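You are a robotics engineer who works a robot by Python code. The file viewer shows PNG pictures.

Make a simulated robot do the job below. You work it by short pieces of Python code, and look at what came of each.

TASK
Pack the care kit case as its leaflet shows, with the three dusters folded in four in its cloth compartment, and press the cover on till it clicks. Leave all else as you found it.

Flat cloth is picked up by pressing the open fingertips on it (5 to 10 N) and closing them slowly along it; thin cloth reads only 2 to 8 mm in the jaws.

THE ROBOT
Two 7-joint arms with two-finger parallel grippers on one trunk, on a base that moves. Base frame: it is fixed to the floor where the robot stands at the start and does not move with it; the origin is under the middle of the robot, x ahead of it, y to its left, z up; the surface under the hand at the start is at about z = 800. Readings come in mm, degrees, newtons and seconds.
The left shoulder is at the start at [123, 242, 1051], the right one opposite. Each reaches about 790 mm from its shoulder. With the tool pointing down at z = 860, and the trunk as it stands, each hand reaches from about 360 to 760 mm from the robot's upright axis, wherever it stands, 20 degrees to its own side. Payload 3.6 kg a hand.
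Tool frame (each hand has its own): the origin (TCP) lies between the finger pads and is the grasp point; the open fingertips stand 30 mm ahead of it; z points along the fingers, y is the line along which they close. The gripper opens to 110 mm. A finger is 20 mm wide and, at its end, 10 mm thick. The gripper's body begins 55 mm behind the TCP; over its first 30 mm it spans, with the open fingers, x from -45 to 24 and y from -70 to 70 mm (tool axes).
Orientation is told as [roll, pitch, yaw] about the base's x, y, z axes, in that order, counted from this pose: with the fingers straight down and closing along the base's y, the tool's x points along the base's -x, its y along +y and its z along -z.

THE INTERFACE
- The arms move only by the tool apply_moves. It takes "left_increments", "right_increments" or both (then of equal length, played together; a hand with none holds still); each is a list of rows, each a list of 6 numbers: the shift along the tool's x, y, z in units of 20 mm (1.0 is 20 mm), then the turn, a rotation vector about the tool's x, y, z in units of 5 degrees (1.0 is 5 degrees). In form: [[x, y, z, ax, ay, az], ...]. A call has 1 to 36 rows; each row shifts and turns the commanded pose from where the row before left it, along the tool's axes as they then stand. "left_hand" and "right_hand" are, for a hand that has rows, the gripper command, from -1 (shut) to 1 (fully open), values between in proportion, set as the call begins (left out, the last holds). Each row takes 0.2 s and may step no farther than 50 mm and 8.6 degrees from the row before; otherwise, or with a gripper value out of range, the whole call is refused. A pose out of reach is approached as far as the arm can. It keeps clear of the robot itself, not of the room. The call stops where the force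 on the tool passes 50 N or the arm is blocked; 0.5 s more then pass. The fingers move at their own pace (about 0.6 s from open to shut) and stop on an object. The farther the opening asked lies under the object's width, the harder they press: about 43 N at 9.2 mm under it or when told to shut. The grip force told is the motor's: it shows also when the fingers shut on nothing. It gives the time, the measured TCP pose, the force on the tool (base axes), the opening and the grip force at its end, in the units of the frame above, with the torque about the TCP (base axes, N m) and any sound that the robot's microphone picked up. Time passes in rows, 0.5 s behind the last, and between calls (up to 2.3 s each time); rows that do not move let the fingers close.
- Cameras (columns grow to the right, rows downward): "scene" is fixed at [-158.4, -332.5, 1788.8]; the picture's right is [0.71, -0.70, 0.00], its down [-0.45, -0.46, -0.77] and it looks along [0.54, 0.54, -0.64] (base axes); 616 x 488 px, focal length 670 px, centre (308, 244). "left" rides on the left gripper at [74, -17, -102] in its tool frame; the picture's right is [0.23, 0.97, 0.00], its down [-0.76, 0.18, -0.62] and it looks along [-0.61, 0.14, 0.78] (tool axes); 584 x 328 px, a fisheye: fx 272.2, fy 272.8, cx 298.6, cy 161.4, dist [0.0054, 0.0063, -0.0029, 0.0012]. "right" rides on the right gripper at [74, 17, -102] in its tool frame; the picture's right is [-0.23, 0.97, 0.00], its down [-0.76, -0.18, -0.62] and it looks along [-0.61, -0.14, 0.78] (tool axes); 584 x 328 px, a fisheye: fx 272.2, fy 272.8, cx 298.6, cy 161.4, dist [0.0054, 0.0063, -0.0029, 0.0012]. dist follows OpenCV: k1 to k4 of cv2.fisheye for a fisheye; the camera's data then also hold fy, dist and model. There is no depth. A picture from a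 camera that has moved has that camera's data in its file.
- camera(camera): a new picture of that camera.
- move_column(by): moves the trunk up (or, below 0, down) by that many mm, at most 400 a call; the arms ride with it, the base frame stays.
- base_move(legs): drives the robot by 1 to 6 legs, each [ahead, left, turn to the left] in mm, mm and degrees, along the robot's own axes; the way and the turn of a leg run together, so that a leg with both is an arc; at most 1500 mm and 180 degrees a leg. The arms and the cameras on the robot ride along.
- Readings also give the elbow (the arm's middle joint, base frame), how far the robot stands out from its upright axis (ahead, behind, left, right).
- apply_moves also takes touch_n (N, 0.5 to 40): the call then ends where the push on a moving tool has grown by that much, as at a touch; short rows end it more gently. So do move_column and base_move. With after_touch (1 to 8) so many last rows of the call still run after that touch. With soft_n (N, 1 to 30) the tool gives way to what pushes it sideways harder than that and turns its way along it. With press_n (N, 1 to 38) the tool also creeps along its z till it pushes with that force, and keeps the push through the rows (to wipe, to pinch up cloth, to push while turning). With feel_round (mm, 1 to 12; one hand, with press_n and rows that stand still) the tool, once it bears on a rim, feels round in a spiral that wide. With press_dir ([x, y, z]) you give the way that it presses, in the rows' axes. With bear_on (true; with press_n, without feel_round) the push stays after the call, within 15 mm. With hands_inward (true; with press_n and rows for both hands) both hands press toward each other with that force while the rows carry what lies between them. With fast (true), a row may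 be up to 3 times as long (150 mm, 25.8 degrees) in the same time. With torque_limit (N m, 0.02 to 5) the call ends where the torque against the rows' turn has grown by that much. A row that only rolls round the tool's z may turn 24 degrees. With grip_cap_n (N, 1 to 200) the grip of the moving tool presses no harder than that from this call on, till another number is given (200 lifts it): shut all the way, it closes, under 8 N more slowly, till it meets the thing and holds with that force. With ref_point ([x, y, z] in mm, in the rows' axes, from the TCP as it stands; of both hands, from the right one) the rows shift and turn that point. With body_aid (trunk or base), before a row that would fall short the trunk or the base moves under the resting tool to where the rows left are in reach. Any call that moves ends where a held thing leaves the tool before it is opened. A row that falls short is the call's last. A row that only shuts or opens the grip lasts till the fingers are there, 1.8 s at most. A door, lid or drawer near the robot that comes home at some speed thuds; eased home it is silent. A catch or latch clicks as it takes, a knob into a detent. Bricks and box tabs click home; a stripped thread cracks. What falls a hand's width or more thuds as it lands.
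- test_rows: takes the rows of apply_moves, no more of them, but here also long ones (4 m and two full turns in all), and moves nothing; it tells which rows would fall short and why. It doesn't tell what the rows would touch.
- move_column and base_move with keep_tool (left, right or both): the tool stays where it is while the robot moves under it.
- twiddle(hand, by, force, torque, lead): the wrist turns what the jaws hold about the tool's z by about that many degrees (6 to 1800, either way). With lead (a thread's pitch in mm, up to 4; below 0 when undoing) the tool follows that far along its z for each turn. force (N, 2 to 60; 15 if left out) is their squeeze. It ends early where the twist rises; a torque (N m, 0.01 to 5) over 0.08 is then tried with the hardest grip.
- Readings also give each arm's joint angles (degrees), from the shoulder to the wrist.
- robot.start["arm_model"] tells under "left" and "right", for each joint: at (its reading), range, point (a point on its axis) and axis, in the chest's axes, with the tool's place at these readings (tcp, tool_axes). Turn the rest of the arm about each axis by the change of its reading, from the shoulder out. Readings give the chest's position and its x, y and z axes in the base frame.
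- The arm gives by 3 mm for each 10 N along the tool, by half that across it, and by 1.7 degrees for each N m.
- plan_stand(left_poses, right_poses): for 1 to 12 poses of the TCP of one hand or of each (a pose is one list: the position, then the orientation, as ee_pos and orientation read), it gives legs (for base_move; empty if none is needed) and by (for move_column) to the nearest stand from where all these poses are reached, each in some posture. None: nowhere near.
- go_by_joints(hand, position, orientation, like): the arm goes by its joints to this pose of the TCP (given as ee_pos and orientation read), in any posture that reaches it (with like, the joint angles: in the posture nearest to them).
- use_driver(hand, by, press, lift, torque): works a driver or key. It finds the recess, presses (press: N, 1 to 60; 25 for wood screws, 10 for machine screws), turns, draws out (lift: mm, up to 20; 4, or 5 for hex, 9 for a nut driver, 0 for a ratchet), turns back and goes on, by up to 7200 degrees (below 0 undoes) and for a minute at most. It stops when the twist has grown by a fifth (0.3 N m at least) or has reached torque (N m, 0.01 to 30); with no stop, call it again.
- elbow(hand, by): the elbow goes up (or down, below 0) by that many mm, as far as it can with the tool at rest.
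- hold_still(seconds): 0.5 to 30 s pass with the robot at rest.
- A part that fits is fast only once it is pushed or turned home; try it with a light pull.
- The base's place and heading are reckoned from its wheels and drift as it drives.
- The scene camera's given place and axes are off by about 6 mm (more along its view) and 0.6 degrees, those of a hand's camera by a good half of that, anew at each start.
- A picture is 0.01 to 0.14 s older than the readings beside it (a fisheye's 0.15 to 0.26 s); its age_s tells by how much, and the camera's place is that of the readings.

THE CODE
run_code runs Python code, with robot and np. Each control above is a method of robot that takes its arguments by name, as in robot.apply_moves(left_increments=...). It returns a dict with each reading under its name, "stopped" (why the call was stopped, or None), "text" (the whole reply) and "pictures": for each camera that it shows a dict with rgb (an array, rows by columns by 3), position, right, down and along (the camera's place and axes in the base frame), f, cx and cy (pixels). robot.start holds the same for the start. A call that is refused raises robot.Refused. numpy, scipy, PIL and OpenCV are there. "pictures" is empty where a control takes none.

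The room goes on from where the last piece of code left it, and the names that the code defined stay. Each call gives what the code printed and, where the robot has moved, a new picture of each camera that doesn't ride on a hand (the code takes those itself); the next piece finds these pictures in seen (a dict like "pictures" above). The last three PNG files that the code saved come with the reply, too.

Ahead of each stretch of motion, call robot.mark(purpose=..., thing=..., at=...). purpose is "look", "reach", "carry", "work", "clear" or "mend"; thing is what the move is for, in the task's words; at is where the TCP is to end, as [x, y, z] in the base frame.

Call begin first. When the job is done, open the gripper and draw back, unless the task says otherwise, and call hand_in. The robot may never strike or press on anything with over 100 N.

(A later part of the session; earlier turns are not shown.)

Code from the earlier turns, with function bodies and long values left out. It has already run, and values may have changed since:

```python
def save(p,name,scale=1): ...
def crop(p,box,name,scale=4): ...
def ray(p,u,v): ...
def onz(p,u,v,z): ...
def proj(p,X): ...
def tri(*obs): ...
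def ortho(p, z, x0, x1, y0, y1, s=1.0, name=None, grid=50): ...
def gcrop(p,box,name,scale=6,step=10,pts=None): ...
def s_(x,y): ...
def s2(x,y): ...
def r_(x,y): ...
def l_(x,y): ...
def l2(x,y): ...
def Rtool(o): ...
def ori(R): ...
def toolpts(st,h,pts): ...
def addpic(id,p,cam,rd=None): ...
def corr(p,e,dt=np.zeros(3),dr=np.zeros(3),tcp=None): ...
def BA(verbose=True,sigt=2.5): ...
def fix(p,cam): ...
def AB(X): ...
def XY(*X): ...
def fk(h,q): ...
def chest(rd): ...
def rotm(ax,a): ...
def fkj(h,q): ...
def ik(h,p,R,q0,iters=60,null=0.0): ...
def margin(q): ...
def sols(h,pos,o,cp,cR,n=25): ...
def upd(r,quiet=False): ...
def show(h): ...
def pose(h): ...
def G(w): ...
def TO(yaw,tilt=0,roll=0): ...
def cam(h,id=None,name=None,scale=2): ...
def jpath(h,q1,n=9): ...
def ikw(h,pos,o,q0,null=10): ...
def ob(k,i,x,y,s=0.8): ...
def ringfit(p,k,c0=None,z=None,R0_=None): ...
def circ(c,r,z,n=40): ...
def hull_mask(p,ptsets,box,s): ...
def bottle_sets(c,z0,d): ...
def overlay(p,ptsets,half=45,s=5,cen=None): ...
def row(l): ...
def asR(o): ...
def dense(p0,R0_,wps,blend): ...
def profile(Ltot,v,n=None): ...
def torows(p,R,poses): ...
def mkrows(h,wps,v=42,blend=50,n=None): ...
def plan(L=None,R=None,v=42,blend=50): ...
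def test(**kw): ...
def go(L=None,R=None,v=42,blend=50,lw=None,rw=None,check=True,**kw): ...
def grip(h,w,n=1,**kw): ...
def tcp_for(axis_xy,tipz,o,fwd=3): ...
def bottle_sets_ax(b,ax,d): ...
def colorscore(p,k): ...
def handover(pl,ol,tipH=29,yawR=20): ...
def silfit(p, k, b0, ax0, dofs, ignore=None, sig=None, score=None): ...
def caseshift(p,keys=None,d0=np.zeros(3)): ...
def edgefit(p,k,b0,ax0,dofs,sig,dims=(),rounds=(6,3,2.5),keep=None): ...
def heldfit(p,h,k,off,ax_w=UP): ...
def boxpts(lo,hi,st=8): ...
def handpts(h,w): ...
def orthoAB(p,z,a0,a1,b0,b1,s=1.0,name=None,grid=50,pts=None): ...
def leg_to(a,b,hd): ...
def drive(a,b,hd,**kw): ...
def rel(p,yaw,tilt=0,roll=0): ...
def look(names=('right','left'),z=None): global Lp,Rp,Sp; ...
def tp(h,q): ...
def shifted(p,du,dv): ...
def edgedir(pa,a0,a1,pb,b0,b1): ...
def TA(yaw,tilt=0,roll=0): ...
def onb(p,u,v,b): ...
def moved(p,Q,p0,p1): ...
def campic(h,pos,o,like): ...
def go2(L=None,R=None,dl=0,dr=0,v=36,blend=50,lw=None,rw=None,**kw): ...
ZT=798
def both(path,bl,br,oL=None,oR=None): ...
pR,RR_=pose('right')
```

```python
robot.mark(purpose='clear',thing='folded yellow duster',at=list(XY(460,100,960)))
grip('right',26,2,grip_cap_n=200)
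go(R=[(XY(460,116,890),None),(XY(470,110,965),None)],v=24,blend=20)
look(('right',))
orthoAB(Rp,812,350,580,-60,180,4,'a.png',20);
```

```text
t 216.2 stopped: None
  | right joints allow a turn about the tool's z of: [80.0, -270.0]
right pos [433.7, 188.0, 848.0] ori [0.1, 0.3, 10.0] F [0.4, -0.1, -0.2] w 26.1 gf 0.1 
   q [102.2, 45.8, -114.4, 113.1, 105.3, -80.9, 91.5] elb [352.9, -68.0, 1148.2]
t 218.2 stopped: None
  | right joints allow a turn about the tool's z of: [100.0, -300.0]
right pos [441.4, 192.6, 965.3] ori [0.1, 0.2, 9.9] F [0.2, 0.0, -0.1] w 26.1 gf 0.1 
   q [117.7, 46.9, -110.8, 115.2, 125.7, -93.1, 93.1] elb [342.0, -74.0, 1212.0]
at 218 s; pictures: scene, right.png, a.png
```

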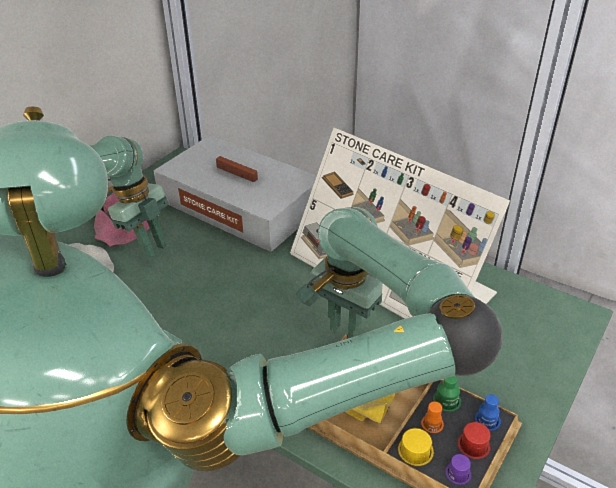

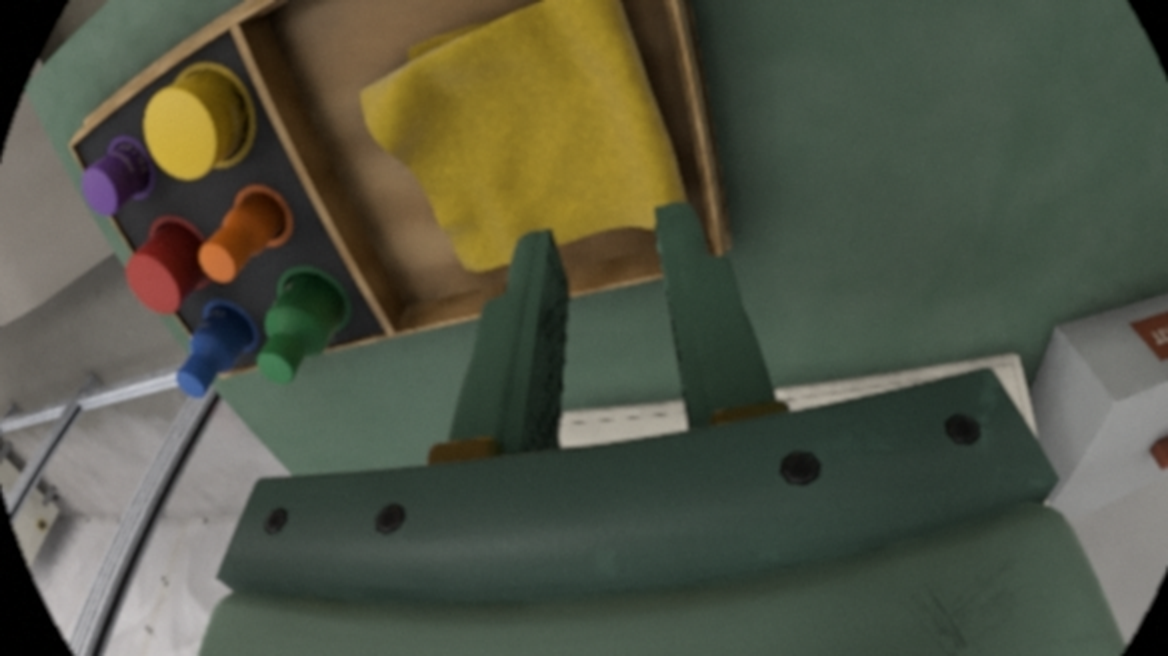

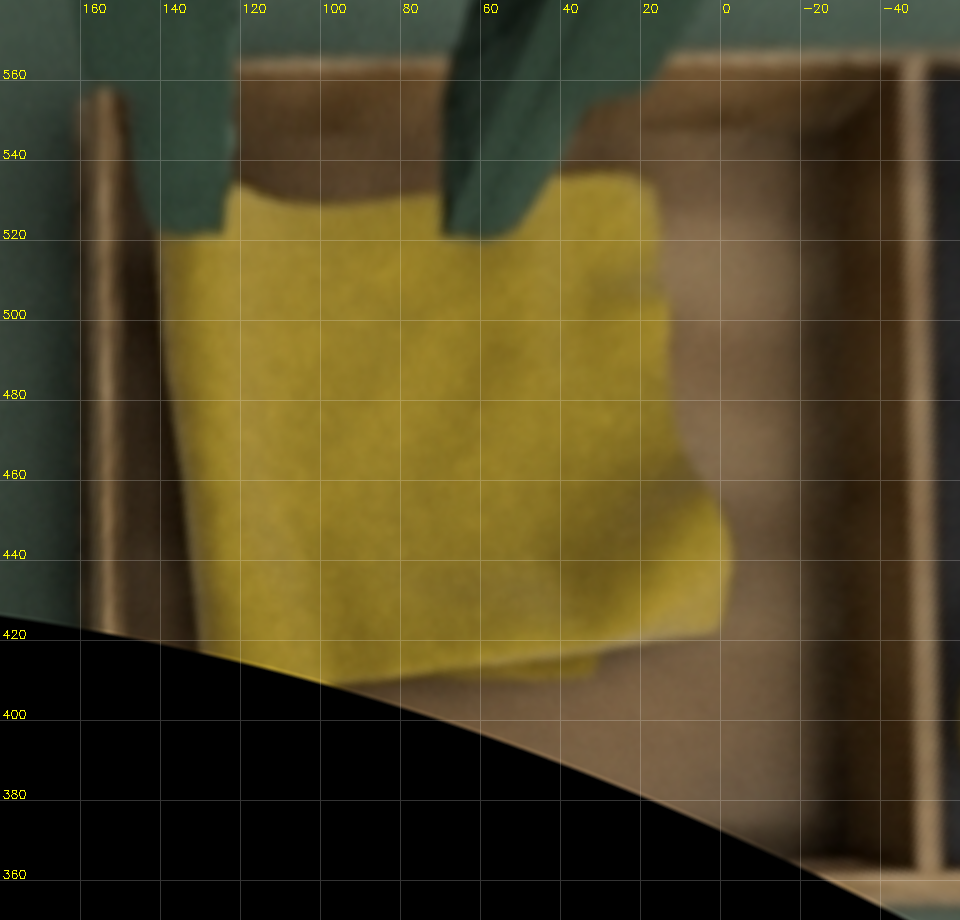

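```python
robot.mark(purpose='reach',thing='corner of the white duster',at=list(XY(378,692,830)))
go(L=[(XY(440,660,930),TA(-68,8)),(XY(372,694,905),TA(-47,0))],R=[(XY(470,130,1020),TA(35,30)),(XY(470,170,1045),TA(72,68))],v=34,blend=60,lw=45,rw=50)
look(('left',))
orthoAB(Lp,802,310,470,630,790,5,'a.png',10); gcrop(Sp,(280,320,450,470),'b.png',6,50);
```

```text
t 222.5 stopped: None
  | left joints allow a turn about the tool's z of: [200.0, -140.0]
  | right joints allow a turn about the tool's z of: [240.0, -160.0]
left pos [241.9, 748.6, 905.4] ori [-0.1, 0.3, -36.7] F [0.1, -0.2, -0.2] w 45.0 gf 0.2 
   q [68.3, 86.7, -69.4, 130.0, 112.1, -99.7, 27.5] elb [-11.1, 882.2, 1138.2]
right pos [432.0, 251.6, 1044.5] ori [0.1, -67.9, 82.2] F [0.1, -0.1, -0.1] w 50.1 gf 0.1 
   q [86.6, 71.6, -82.0, 125.5, 131.8, -31.8, -35.7] elb [255.0, -167.8, 1127.1]
at 222 s; pictures: scene, left.png, a.png, b.png
```

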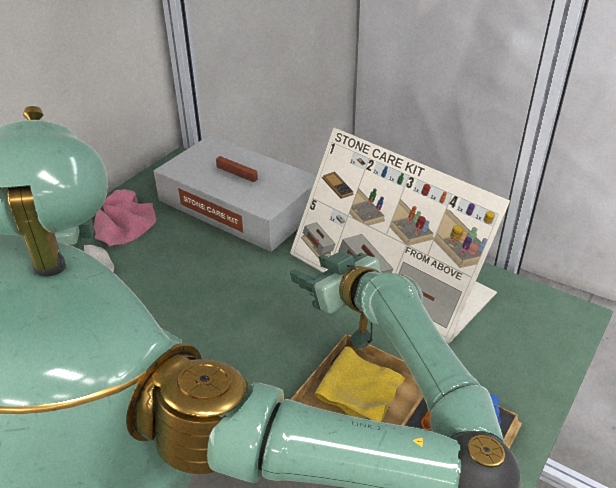

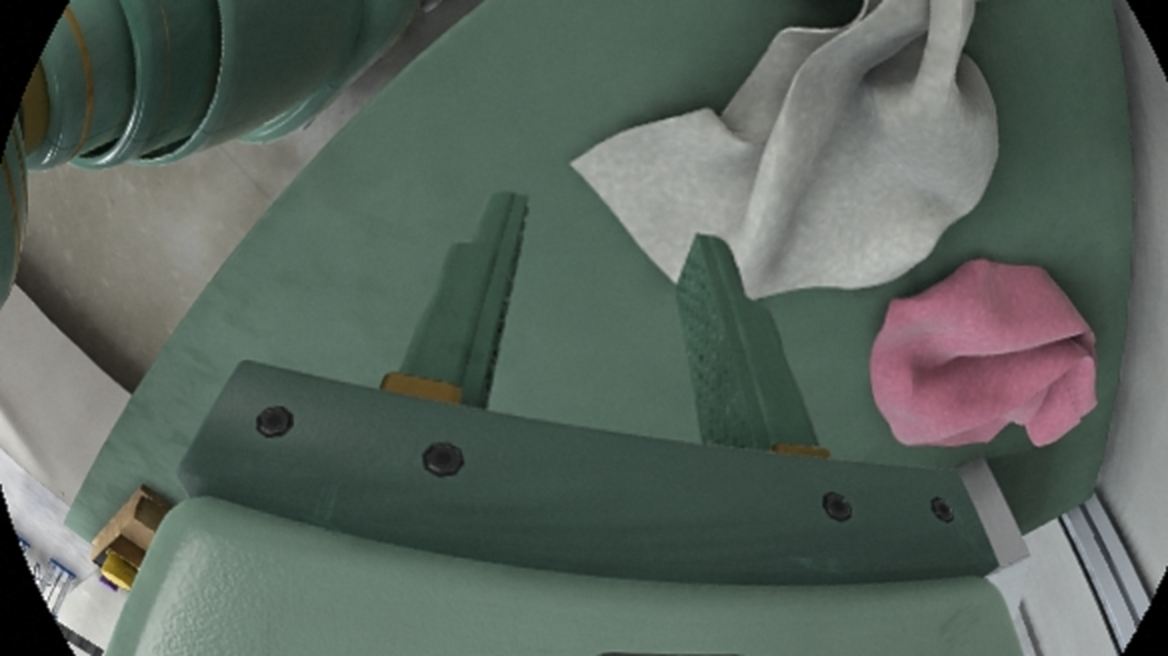

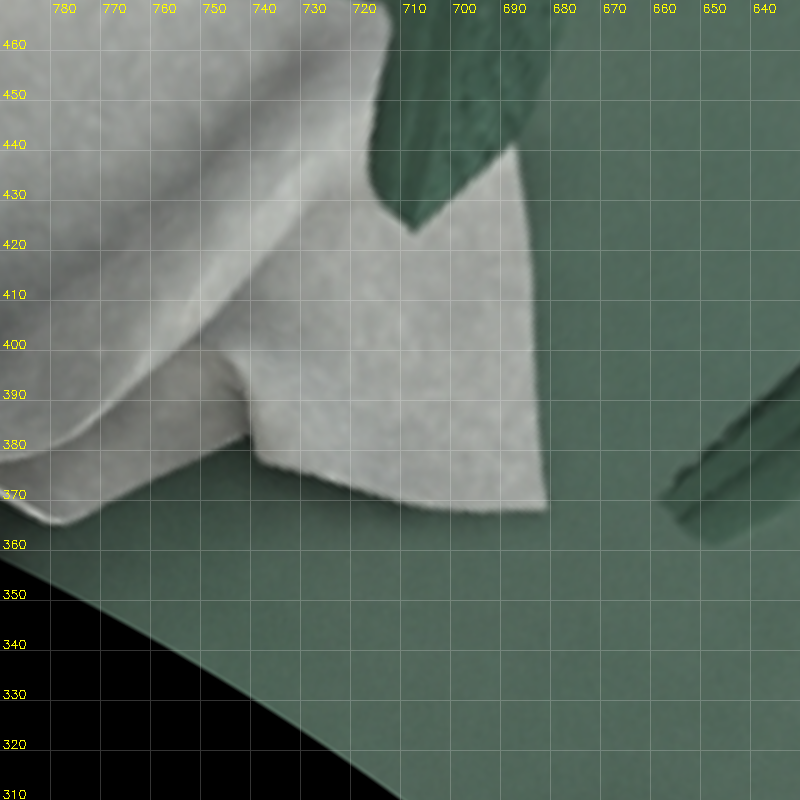

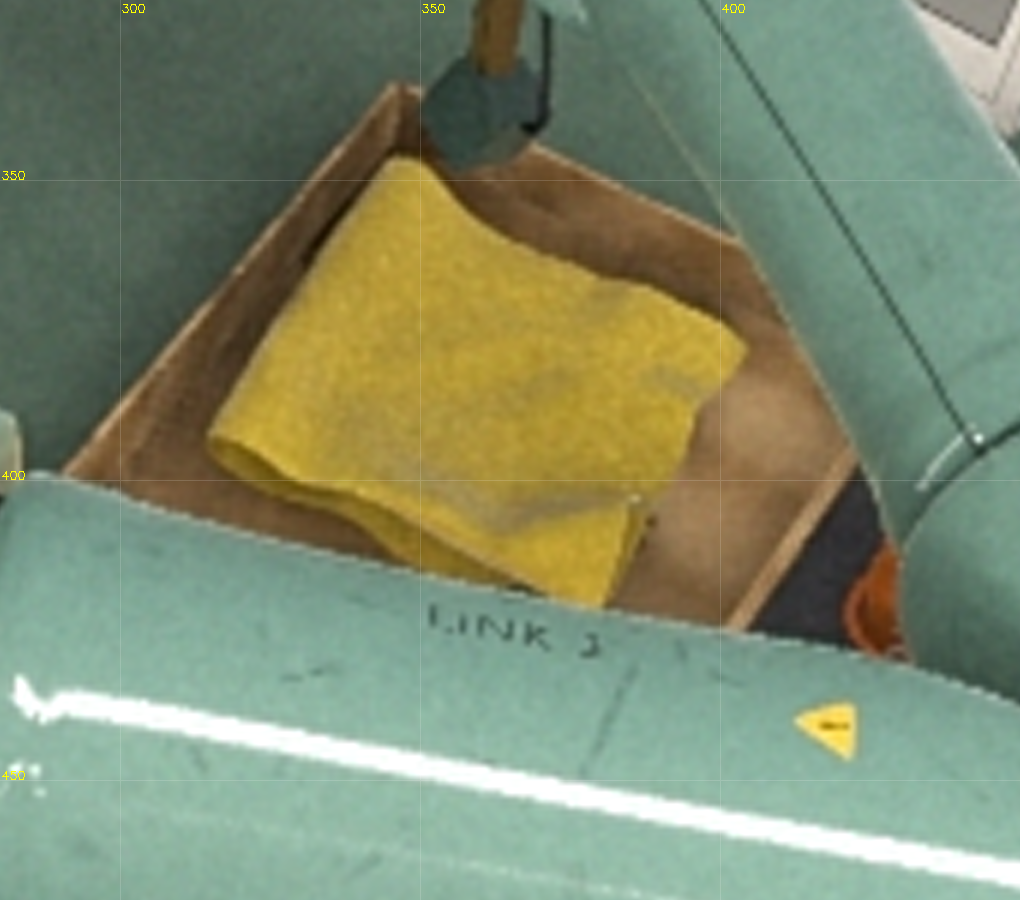

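```python
look(['left','right','scene'])
show('left');show('right')
from PIL import Image
Image.fromarray(Sp['rgb']).resize((1232,976),Image.LANCZOS).save('scene.png')
```

```text
left pos [241.9, 748.6, 905.4] ori [-0.1, 0.3, -36.7] F [0.1, -0.2, -0.2] w 45.0 gf 0.2 
   q [68.3, 86.7, -69.4, 130.0, 112.1, -99.7, 27.5] elb [-11.1, 882.2, 1138.2]
right pos [432.0, 251.6, 1044.5] ori [0.1, -67.9, 82.2] F [0.1, -0.1, -0.1] w 50.1 gf 0.1 
   q [86.6, 71.6, -82.0, 125.5, 131.8, -31.8, -35.7] elb [255.0, -167.8, 1127.1]
at 222 s; pictures: left.png, right.png, scene.png
```

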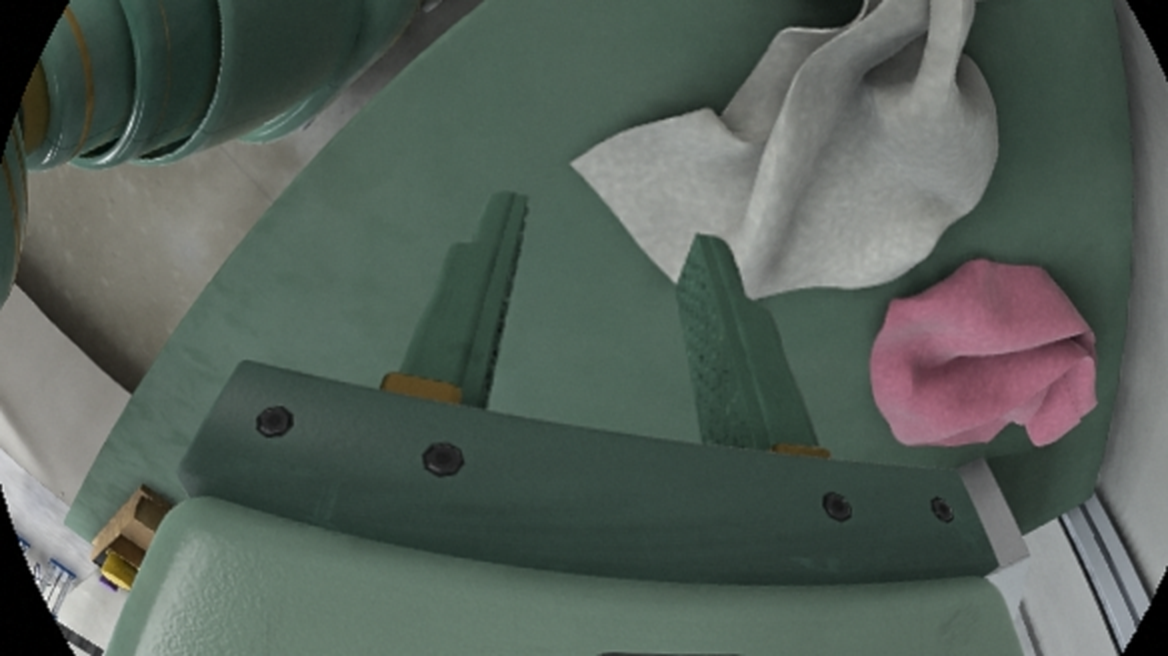

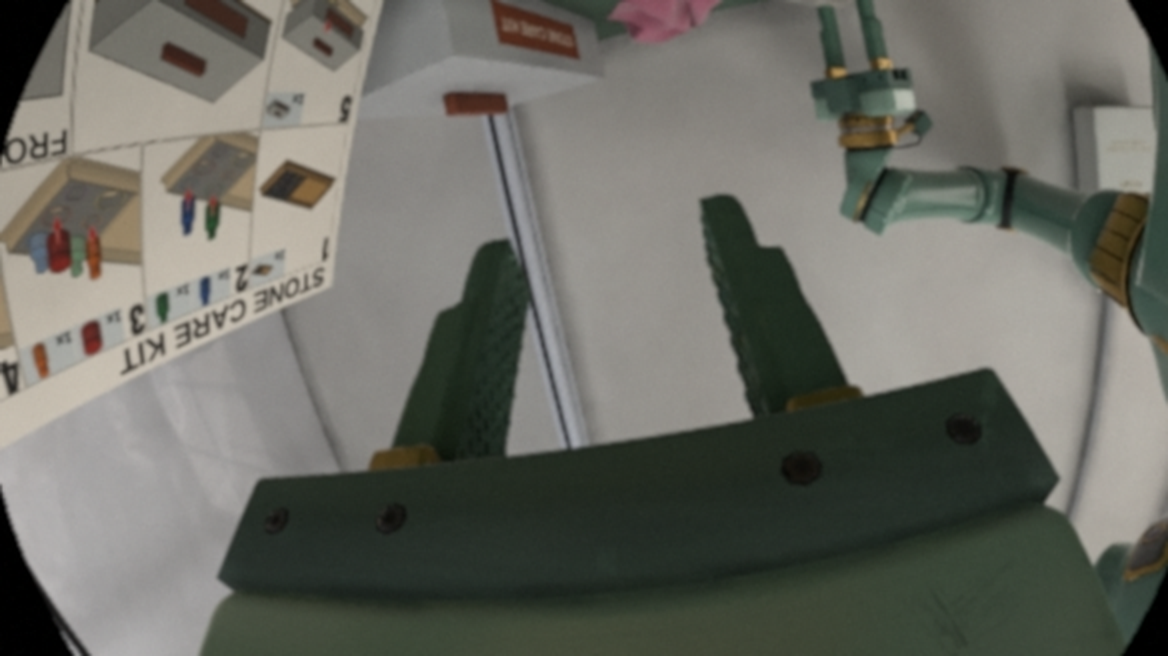

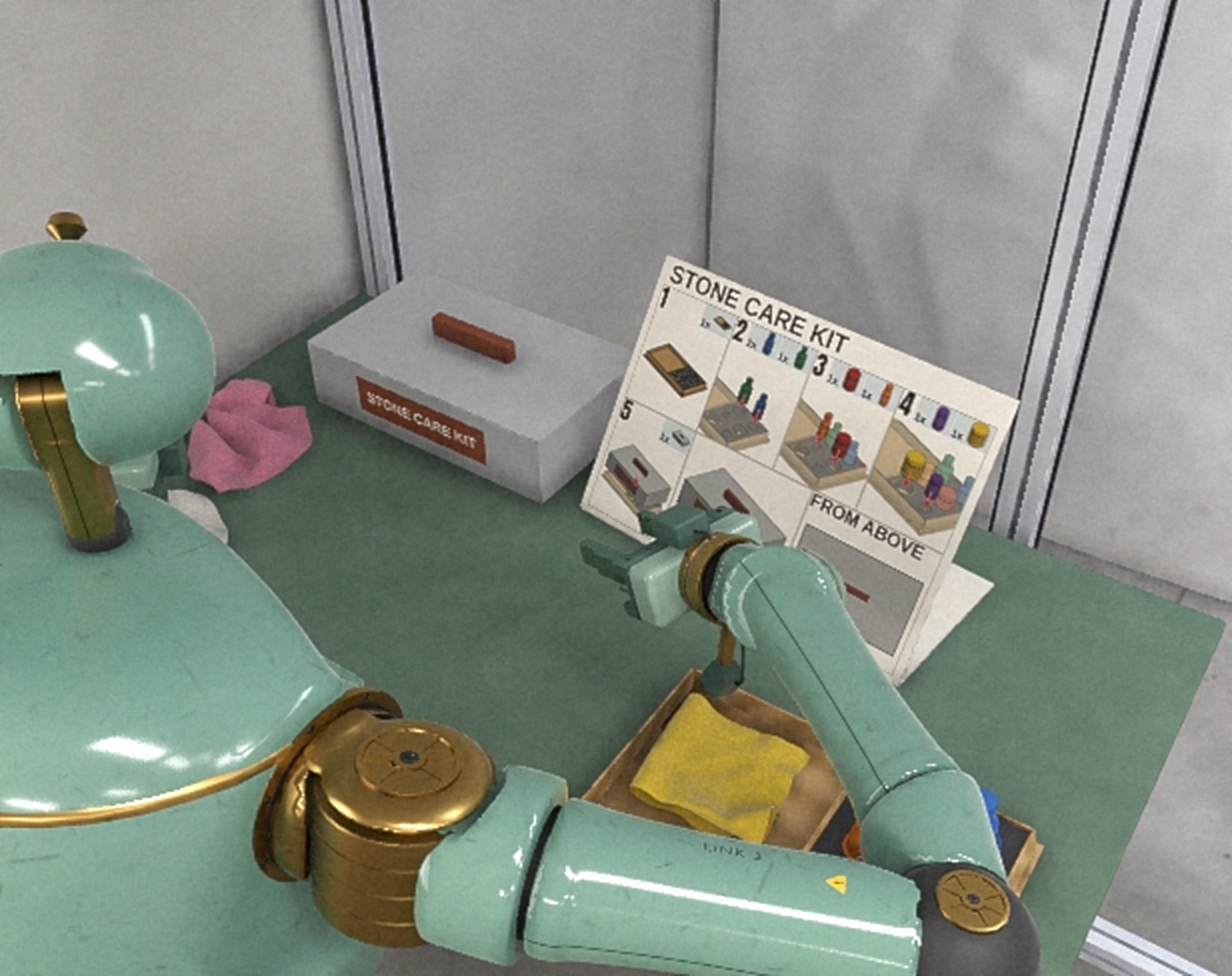

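```python
for z in (799,803,808):
    print(z,[np.round(AB(onz(Lp,u/2,v/2,z))[:2]) for u,v in [(570,163),(712,109),(676,282),(753,298)]])
ft=tp('left',[[0,27,30],[0,-27,30],[10,22.5,30],[-10,22.5,30],[10,-22.5,30],[-10,-22.5,30]])
print(np.round(proj(Lp,ft)*2))
orthoAB(Lp,800,280,620,600,940,2.5,'o.png',20)
print(ZT)
print(np.round(AB(ft)))
```

```text
799 [array([369., 680.]), array([381., 739.]), array([443., 687.]), array([471., 714.])]
803 [array([368., 681.]), array([379., 739.]), array([440., 688.]), array([468., 714.])]
808 [array([367., 683.]), array([378., 739.]), array([437., 689.]), array([464., 715.])]
[[693. 264.]
 [502. 226.]
 [689. 231.]
 [667. 290.]
 [524. 196.]
 [513. 260.]]
798
[[391. 712. 875.]
 [352. 675. 875.]
 [381. 716. 875.]
 [395. 701. 875.]
 [348. 685. 875.]
 [362. 671. 875.]]
at 222 s; pictures: o.png
```

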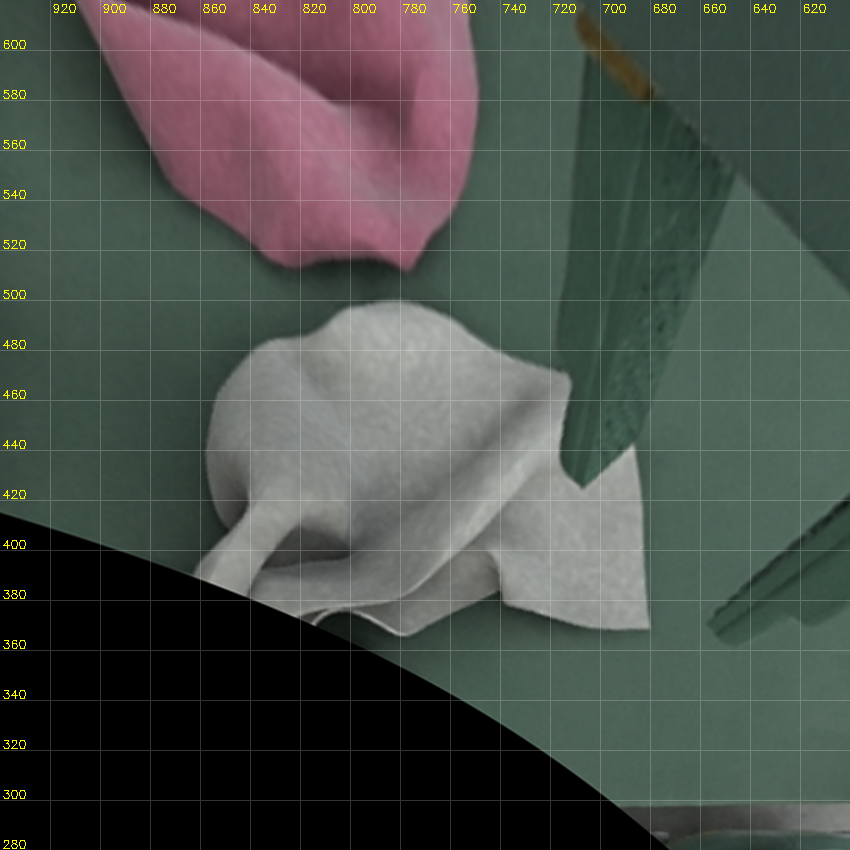

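```python
Lq=shifted(Lp,2.7,1)
c=AB(onz(Lq,285,81.5,800)); print(c)
tgt=XY(c[0]+23*0.72,c[1]+23*0.69,842)
robot.mark(purpose='reach',thing='white duster',at=[float(tgt[0]),float(tgt[1]),829.])
r=go(L=[(tgt,TA(-46,0))],v=22,lw=36)
look(['left'])
ft=tp('left',[[10,18,30],[-10,18,30],[10,-18,30],[-10,-18,30]])
print(np.round(proj(Lp,ft)*2))
gcrop(Lp,(200,40,420,190),'c.png',5,20,proj(Lp,ft));
```

```text
[367.3 679.2 800. ]
t 223.8 stopped: None
  | left joints allow a turn about the tool's z of: [190.0, -140.0]
left pos [253.9, 752.1, 842.1] ori [-0.4, 0.1, -35.8] F [0.0, -0.2, 0.0] w 36.0 gf 0.1 
   q [61.5, 81.9, -73.1, 123.5, 100.2, -89.6, 23.6] elb [6.8, 880.0, 1114.1]
[[674. 227.]
 [654. 286.]
 [543. 199.]
 [530. 262.]]
at 224 s; pictures: scene, left.png, c.png
```

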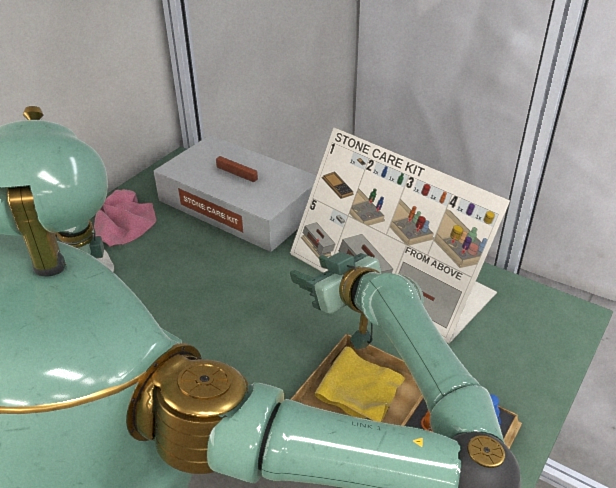

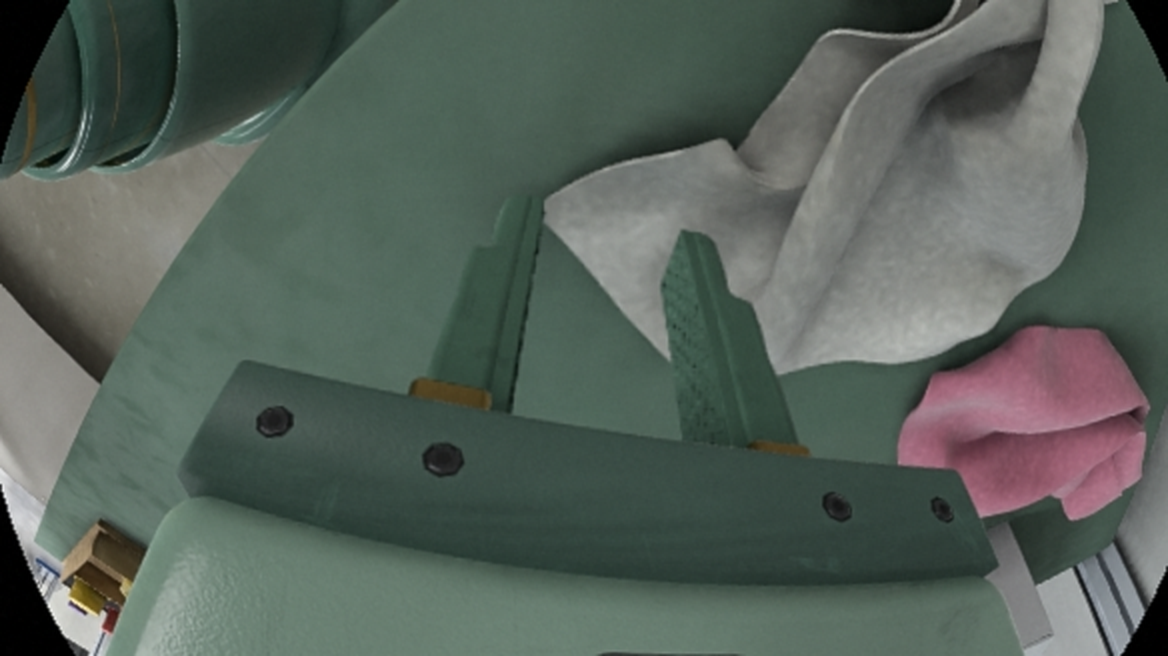

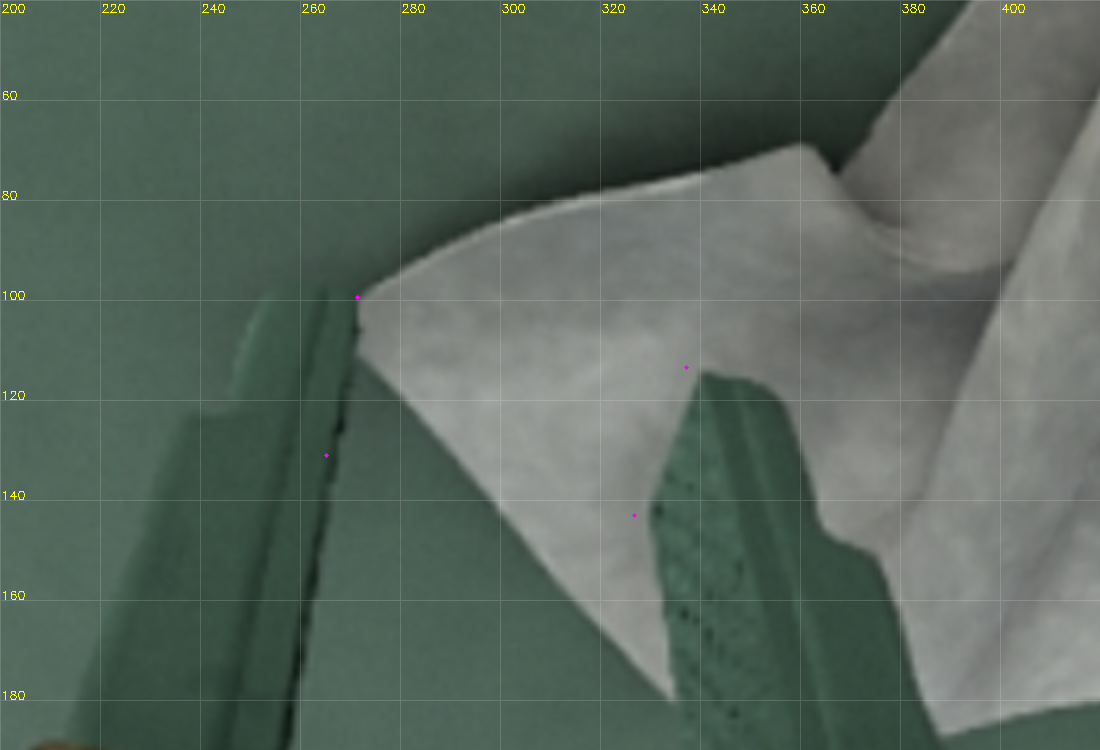

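```python
Lq=shifted(Lp,2,0)
p,R=pose('left')
for uv in [(265.5,104.5),(335,181),(300,84)]:
    X=onz(Lq,*uv,800); print(AB(X),(X-p)@R)
```

```text
[368.3 679.1 800. ] [ -0.1 -22.   42.3]
[441.9 684.3 800. ] [-47.4  34.7  41.8]
[368.6 702.8 800. ] [16.7 -5.4 42.2]
at 224 s; pictures: none, as the robot has not moved
```

```python
p,R=pose('left')
robot.mark(purpose='work',thing='white duster',at=[float(p[0]),float(p[1]),828.])
r=upd(robot.apply_moves(left_increments=[[0,-0.04,0.15,0,0,0]]*3+[[0]*6]*3,press_n=7)); show('left')
p,R=pose('left'); 
cam('left',name='l1.png')
if p[2]<833:
    r=upd(robot.apply_moves(left_increments=[[0]*6]*9,left_hand=-1,press_n=7,grip_cap_n=20)); show('left')
look(['left'])
```

```text
t 225.2 stopped: None
  | left joints allow a turn about the tool's z of: [190.0, -140.0]
left pos [252.2, 751.5, 832.0] ori [0.3, 0.0, -35.7] F [0.1, 0.8, 7.0] w 36.0 gf 0.0 
   q [60.0, 81.5, -73.7, 123.4, 97.3, -87.8, 23.8] elb [8.0, 880.0, 1111.1]
t 228.8 stopped: None
  | left joints allow a turn about the tool's z of: [190.0, -140.0]
left pos [252.3, 750.3, 832.1] ori [0.2, -0.4, -35.5] F [-1.0, -0.1, 6.7] w 1.8 gf 23.1 
   q [59.9, 81.6, -73.6, 123.5, 97.2, -87.2, 23.7] elb [6.9, 879.9, 1111.9]
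at 229 s; pictures: scene, l1.png, left.png
```

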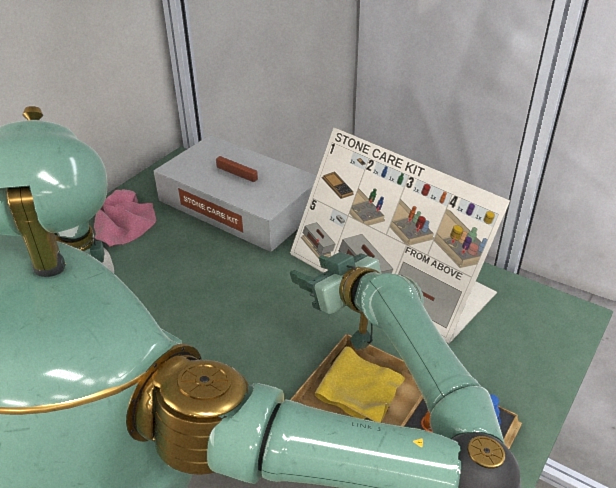

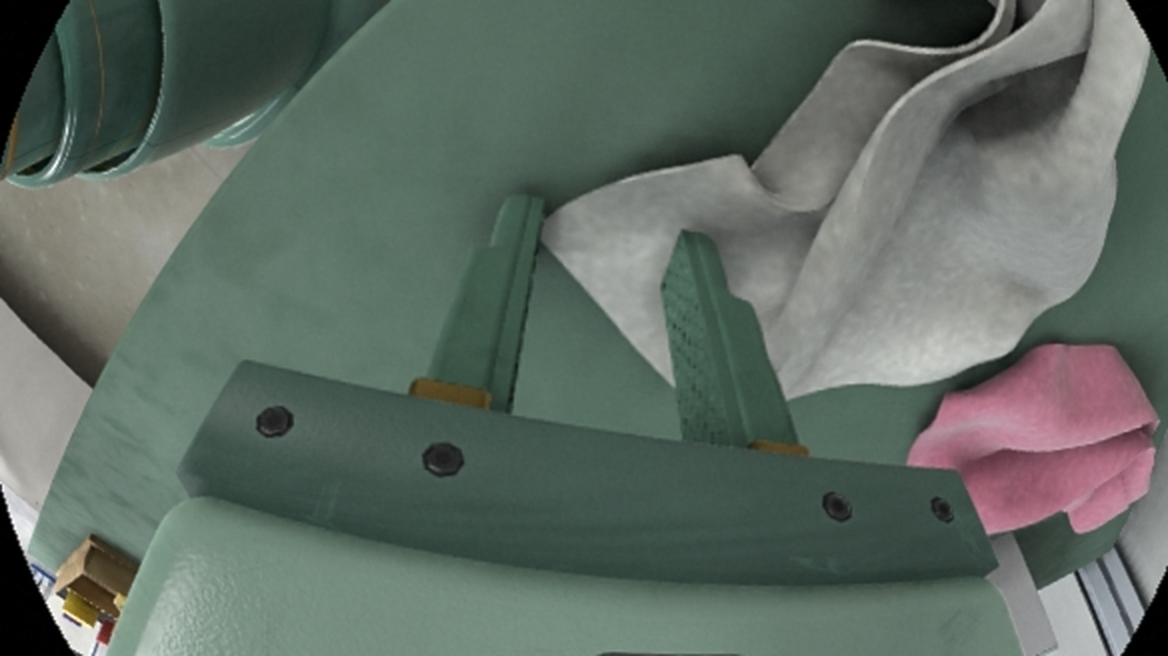

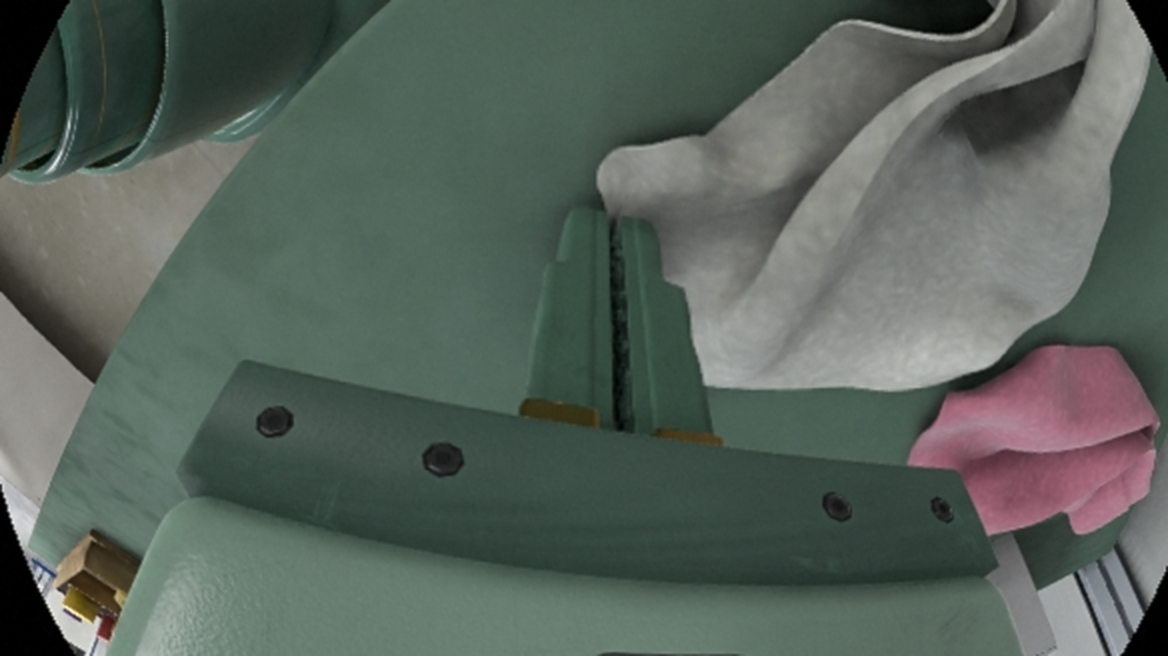

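```python
p,R=pose('left')
for o in [TA(-60,0),TA(-60,30),TA(-70,60)]:
    test(L=[(XY(400,690,1000),TA(-46,0)),(XY(540,420,1245),o)])
robot.mark(purpose='carry',thing='white duster',at=[float(x) for x in XY(540,420,1245)])
r=go(L=[(XY(395,700,935),TA(-46,0))],v=18,lw=0,grip_cap_n=200)
look(['left','right'])
```

```text
16 rows: left hand would fall short: row 13, 14, 15 (row 13: joint 5 at its end (1 is at the shoulder); short by 13.0 mm and 1.0 degrees; another posture of the arm reaches the last pose; with body_aid the robot looks for a place from which the rows are in reach)
16 rows: every row is in reach
16 rows: every row is in reach
t 230.9 stopped: None
  | left joints allow a turn about the tool's z of: [200.0, -140.0]
left pos [263.0, 759.9, 931.6] ori [-0.3, 0.1, -35.9] F [0.3, -0.4, -0.3] w 1.5 gf 42.8 
   q [70.6, 84.4, -65.1, 125.5, 119.2, -106.7, 28.6] elb [1.0, 882.1, 1135.0]
at 231 s; pictures: scene, left.png, right.png
```

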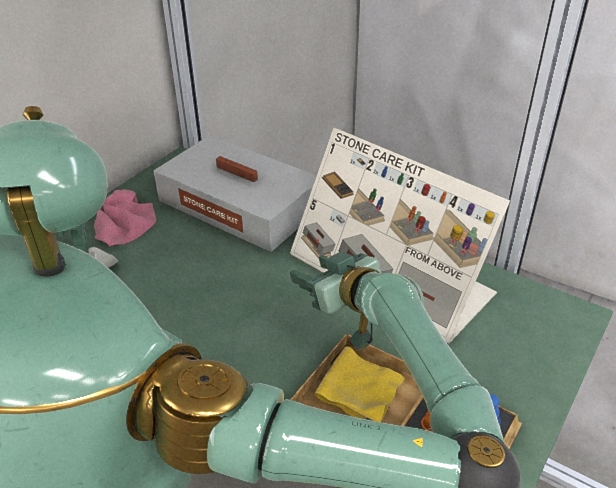

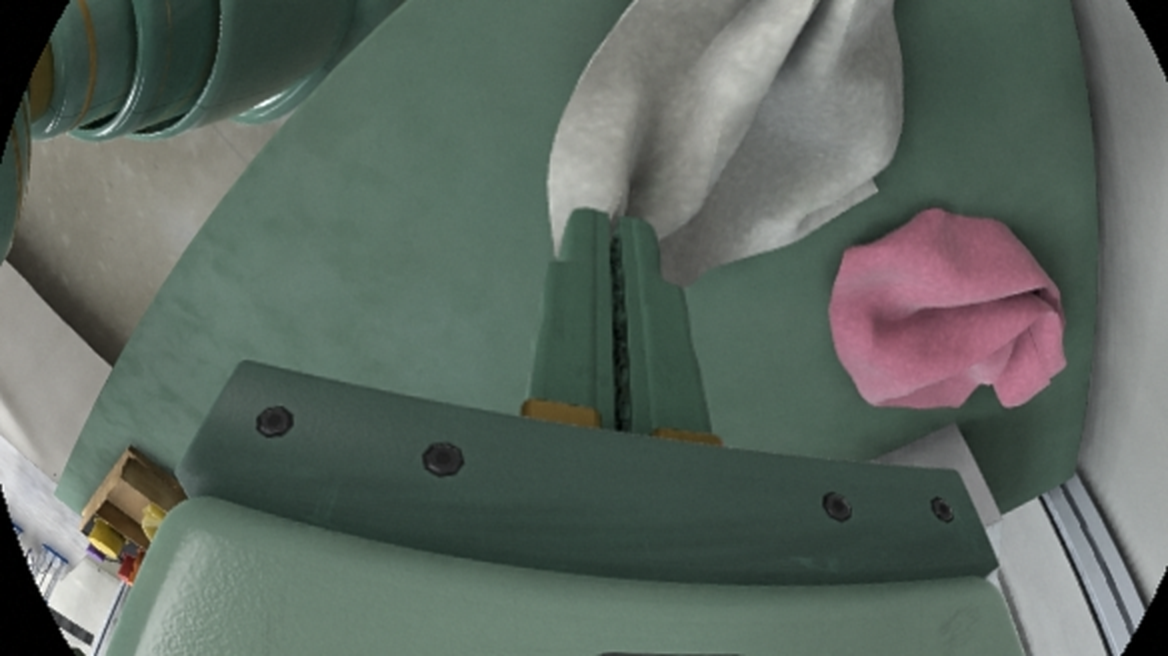

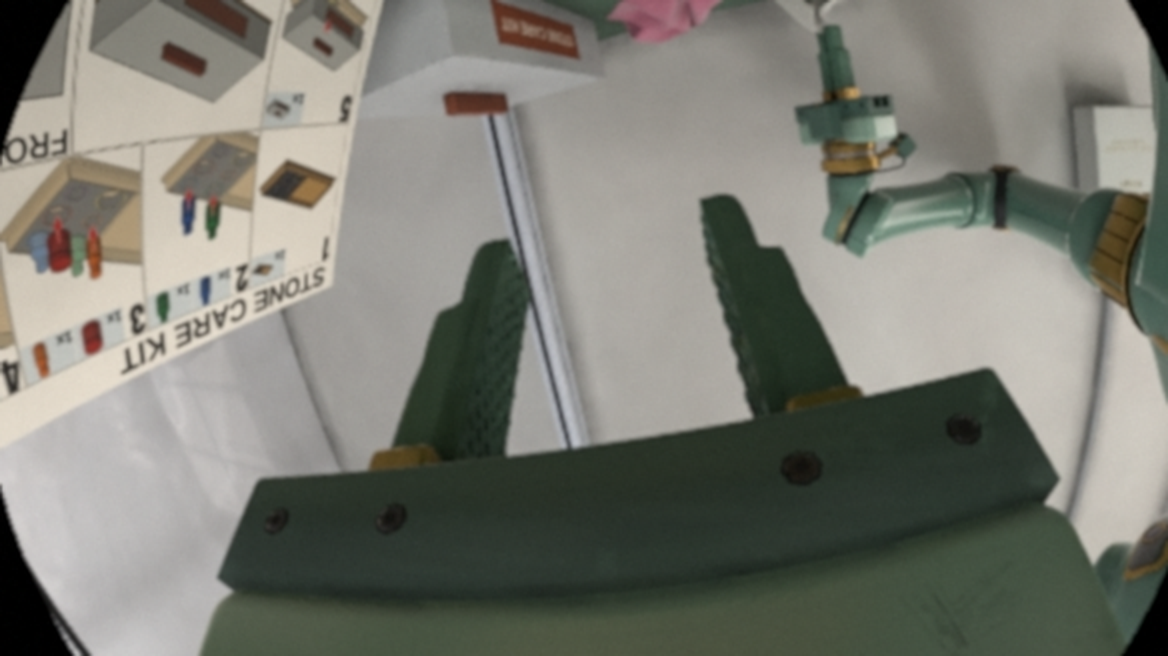

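```python
r=go(L=[(XY(410,680,1060),TA(-48,8)),(XY(545,400,1245),TA(-60,30))],v=30,blend=70)
upd(robot.hold_still(seconds=0.8))
look(['left','right'])
gcrop(Sp,(170,70,370,330),'s.png',4,20);
```

```text
t 235.4 stopped: None
  | left joints allow a turn about the tool's z of: [250.0, -160.0]
left pos [467.0, 490.9, 1244.6] ori [0.2, -29.7, -49.6] F [1.9, -0.7, -0.5] w 1.2 gf 43.4 
   q [111.1, 25.6, -55.6, 85.7, 138.8, -124.1, 48.7] elb [258.8, 730.1, 1224.0]
t 236.6 stopped: None
at 238 s; pictures: scene, left.png, right.png, s.png
```

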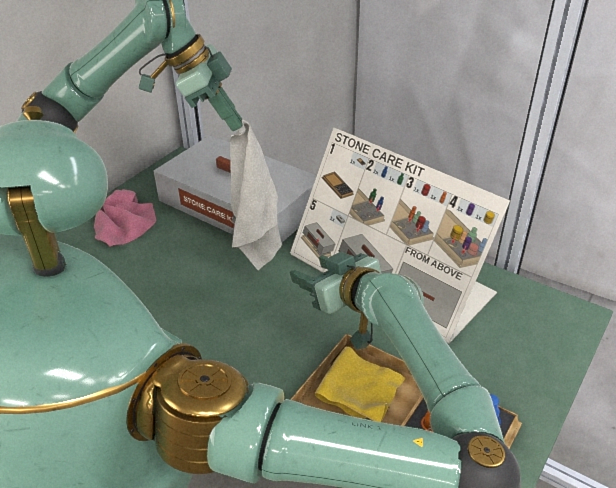

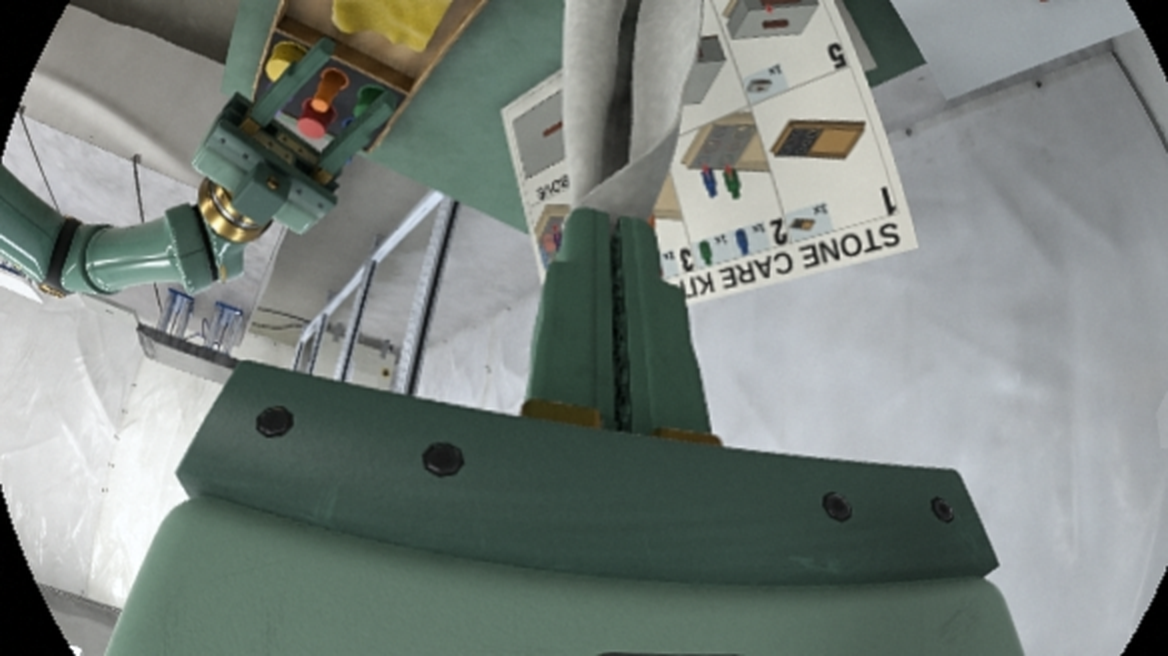

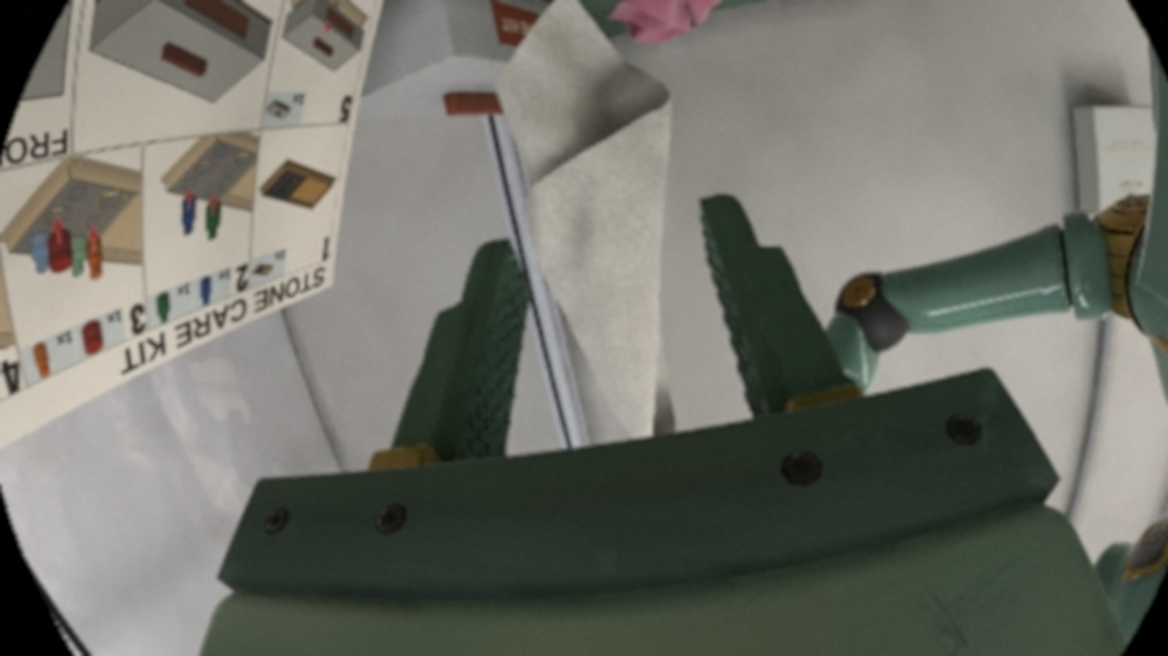

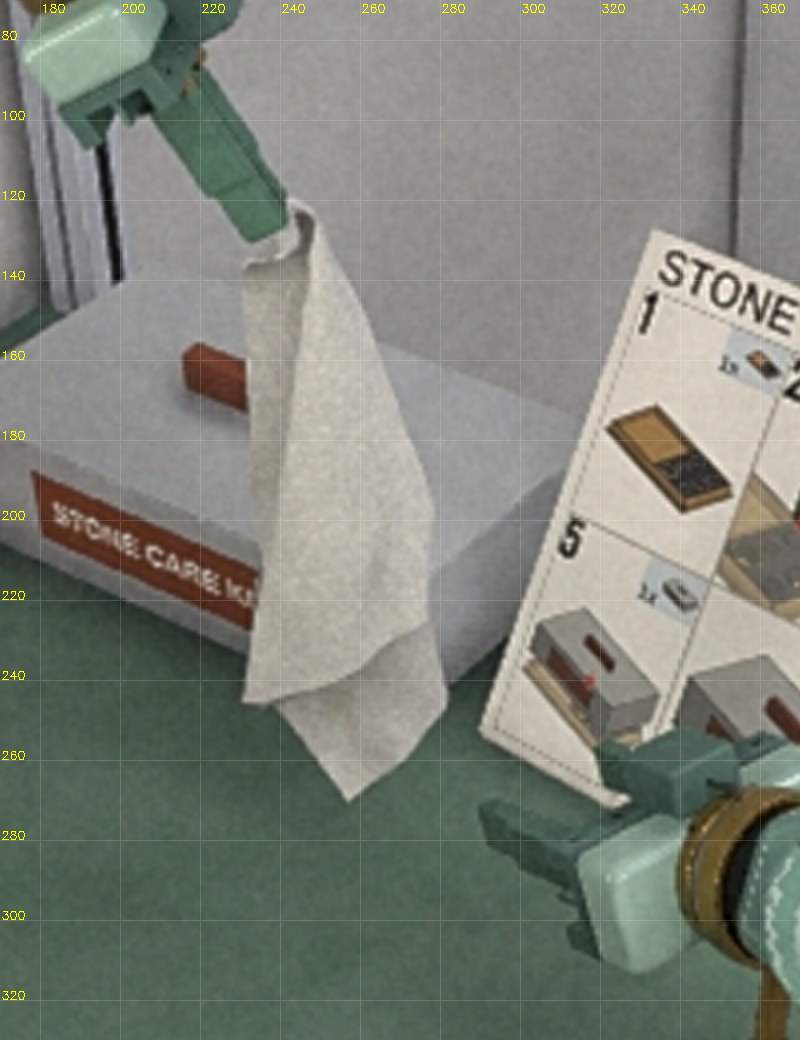

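```python
print(np.round(proj(Sp,tp('left',[[10,-10,30],[-10,-10,30],[10,10,30],[-10,10,30]])),1))
print(np.round(proj(Sp,tp('right',[[10,25,30],[-10,25,30],[10,35,30],[-10,35,30],[10,-25,30],[-10,-25,30]])),1))
Sq=shifted(Sp,3,2)
for n,r_,s_ in [('P1',(533,184),(277,226)),('P2',(670,100),(231,245)),('P3',(497,80),(281,246)),('P4',(580,-3),(257,270)),('P5',(556,300),(278,198))]:
    X,e=tri((Rp,r_[0]/2,r_[1]/2),(Sq,*s_)); print(n,AB(X),np.round(e,1),'left px',np.round(proj(Lp,X)*2))
print(AB(tp('left',[[0,0,30]])))
gcrop(Rp,(230,0,360,225),'r.png',5,20);
gcrop(Sp,(215,110,300,280),'s.png',7,10);
```

```text
[[229.9 128.2]
 [239.6 123.3]
 [231.8 122.3]
 [241.3 117.5]]
[[293.2 280.3]
 [290.2 269.7]
 [288.4 282.8]
 [285.4 272.2]
 [316.6 268.1]
 [313.8 257.6]]
P1 [ 573.3  329.4 1011.5] [0.8 0.8] left px [599.  -6.]
P2 [505.5 392.  980. ] [2.2 2.2] left px [ 588. -168.]
P3 [587.1 335.7 947.8] [1.8 1.8] left px [631. -47.]
P4 [534.8 357.8 911. ] [2.7 2.7] left px [ 601. -135.]
P5 [ 573.6  324.  1078. ] [0.5 0.5] left px [578.  69.]
[[ 554.6  387.  1218.3]]
at 238 s; pictures: r.png, s.png
```

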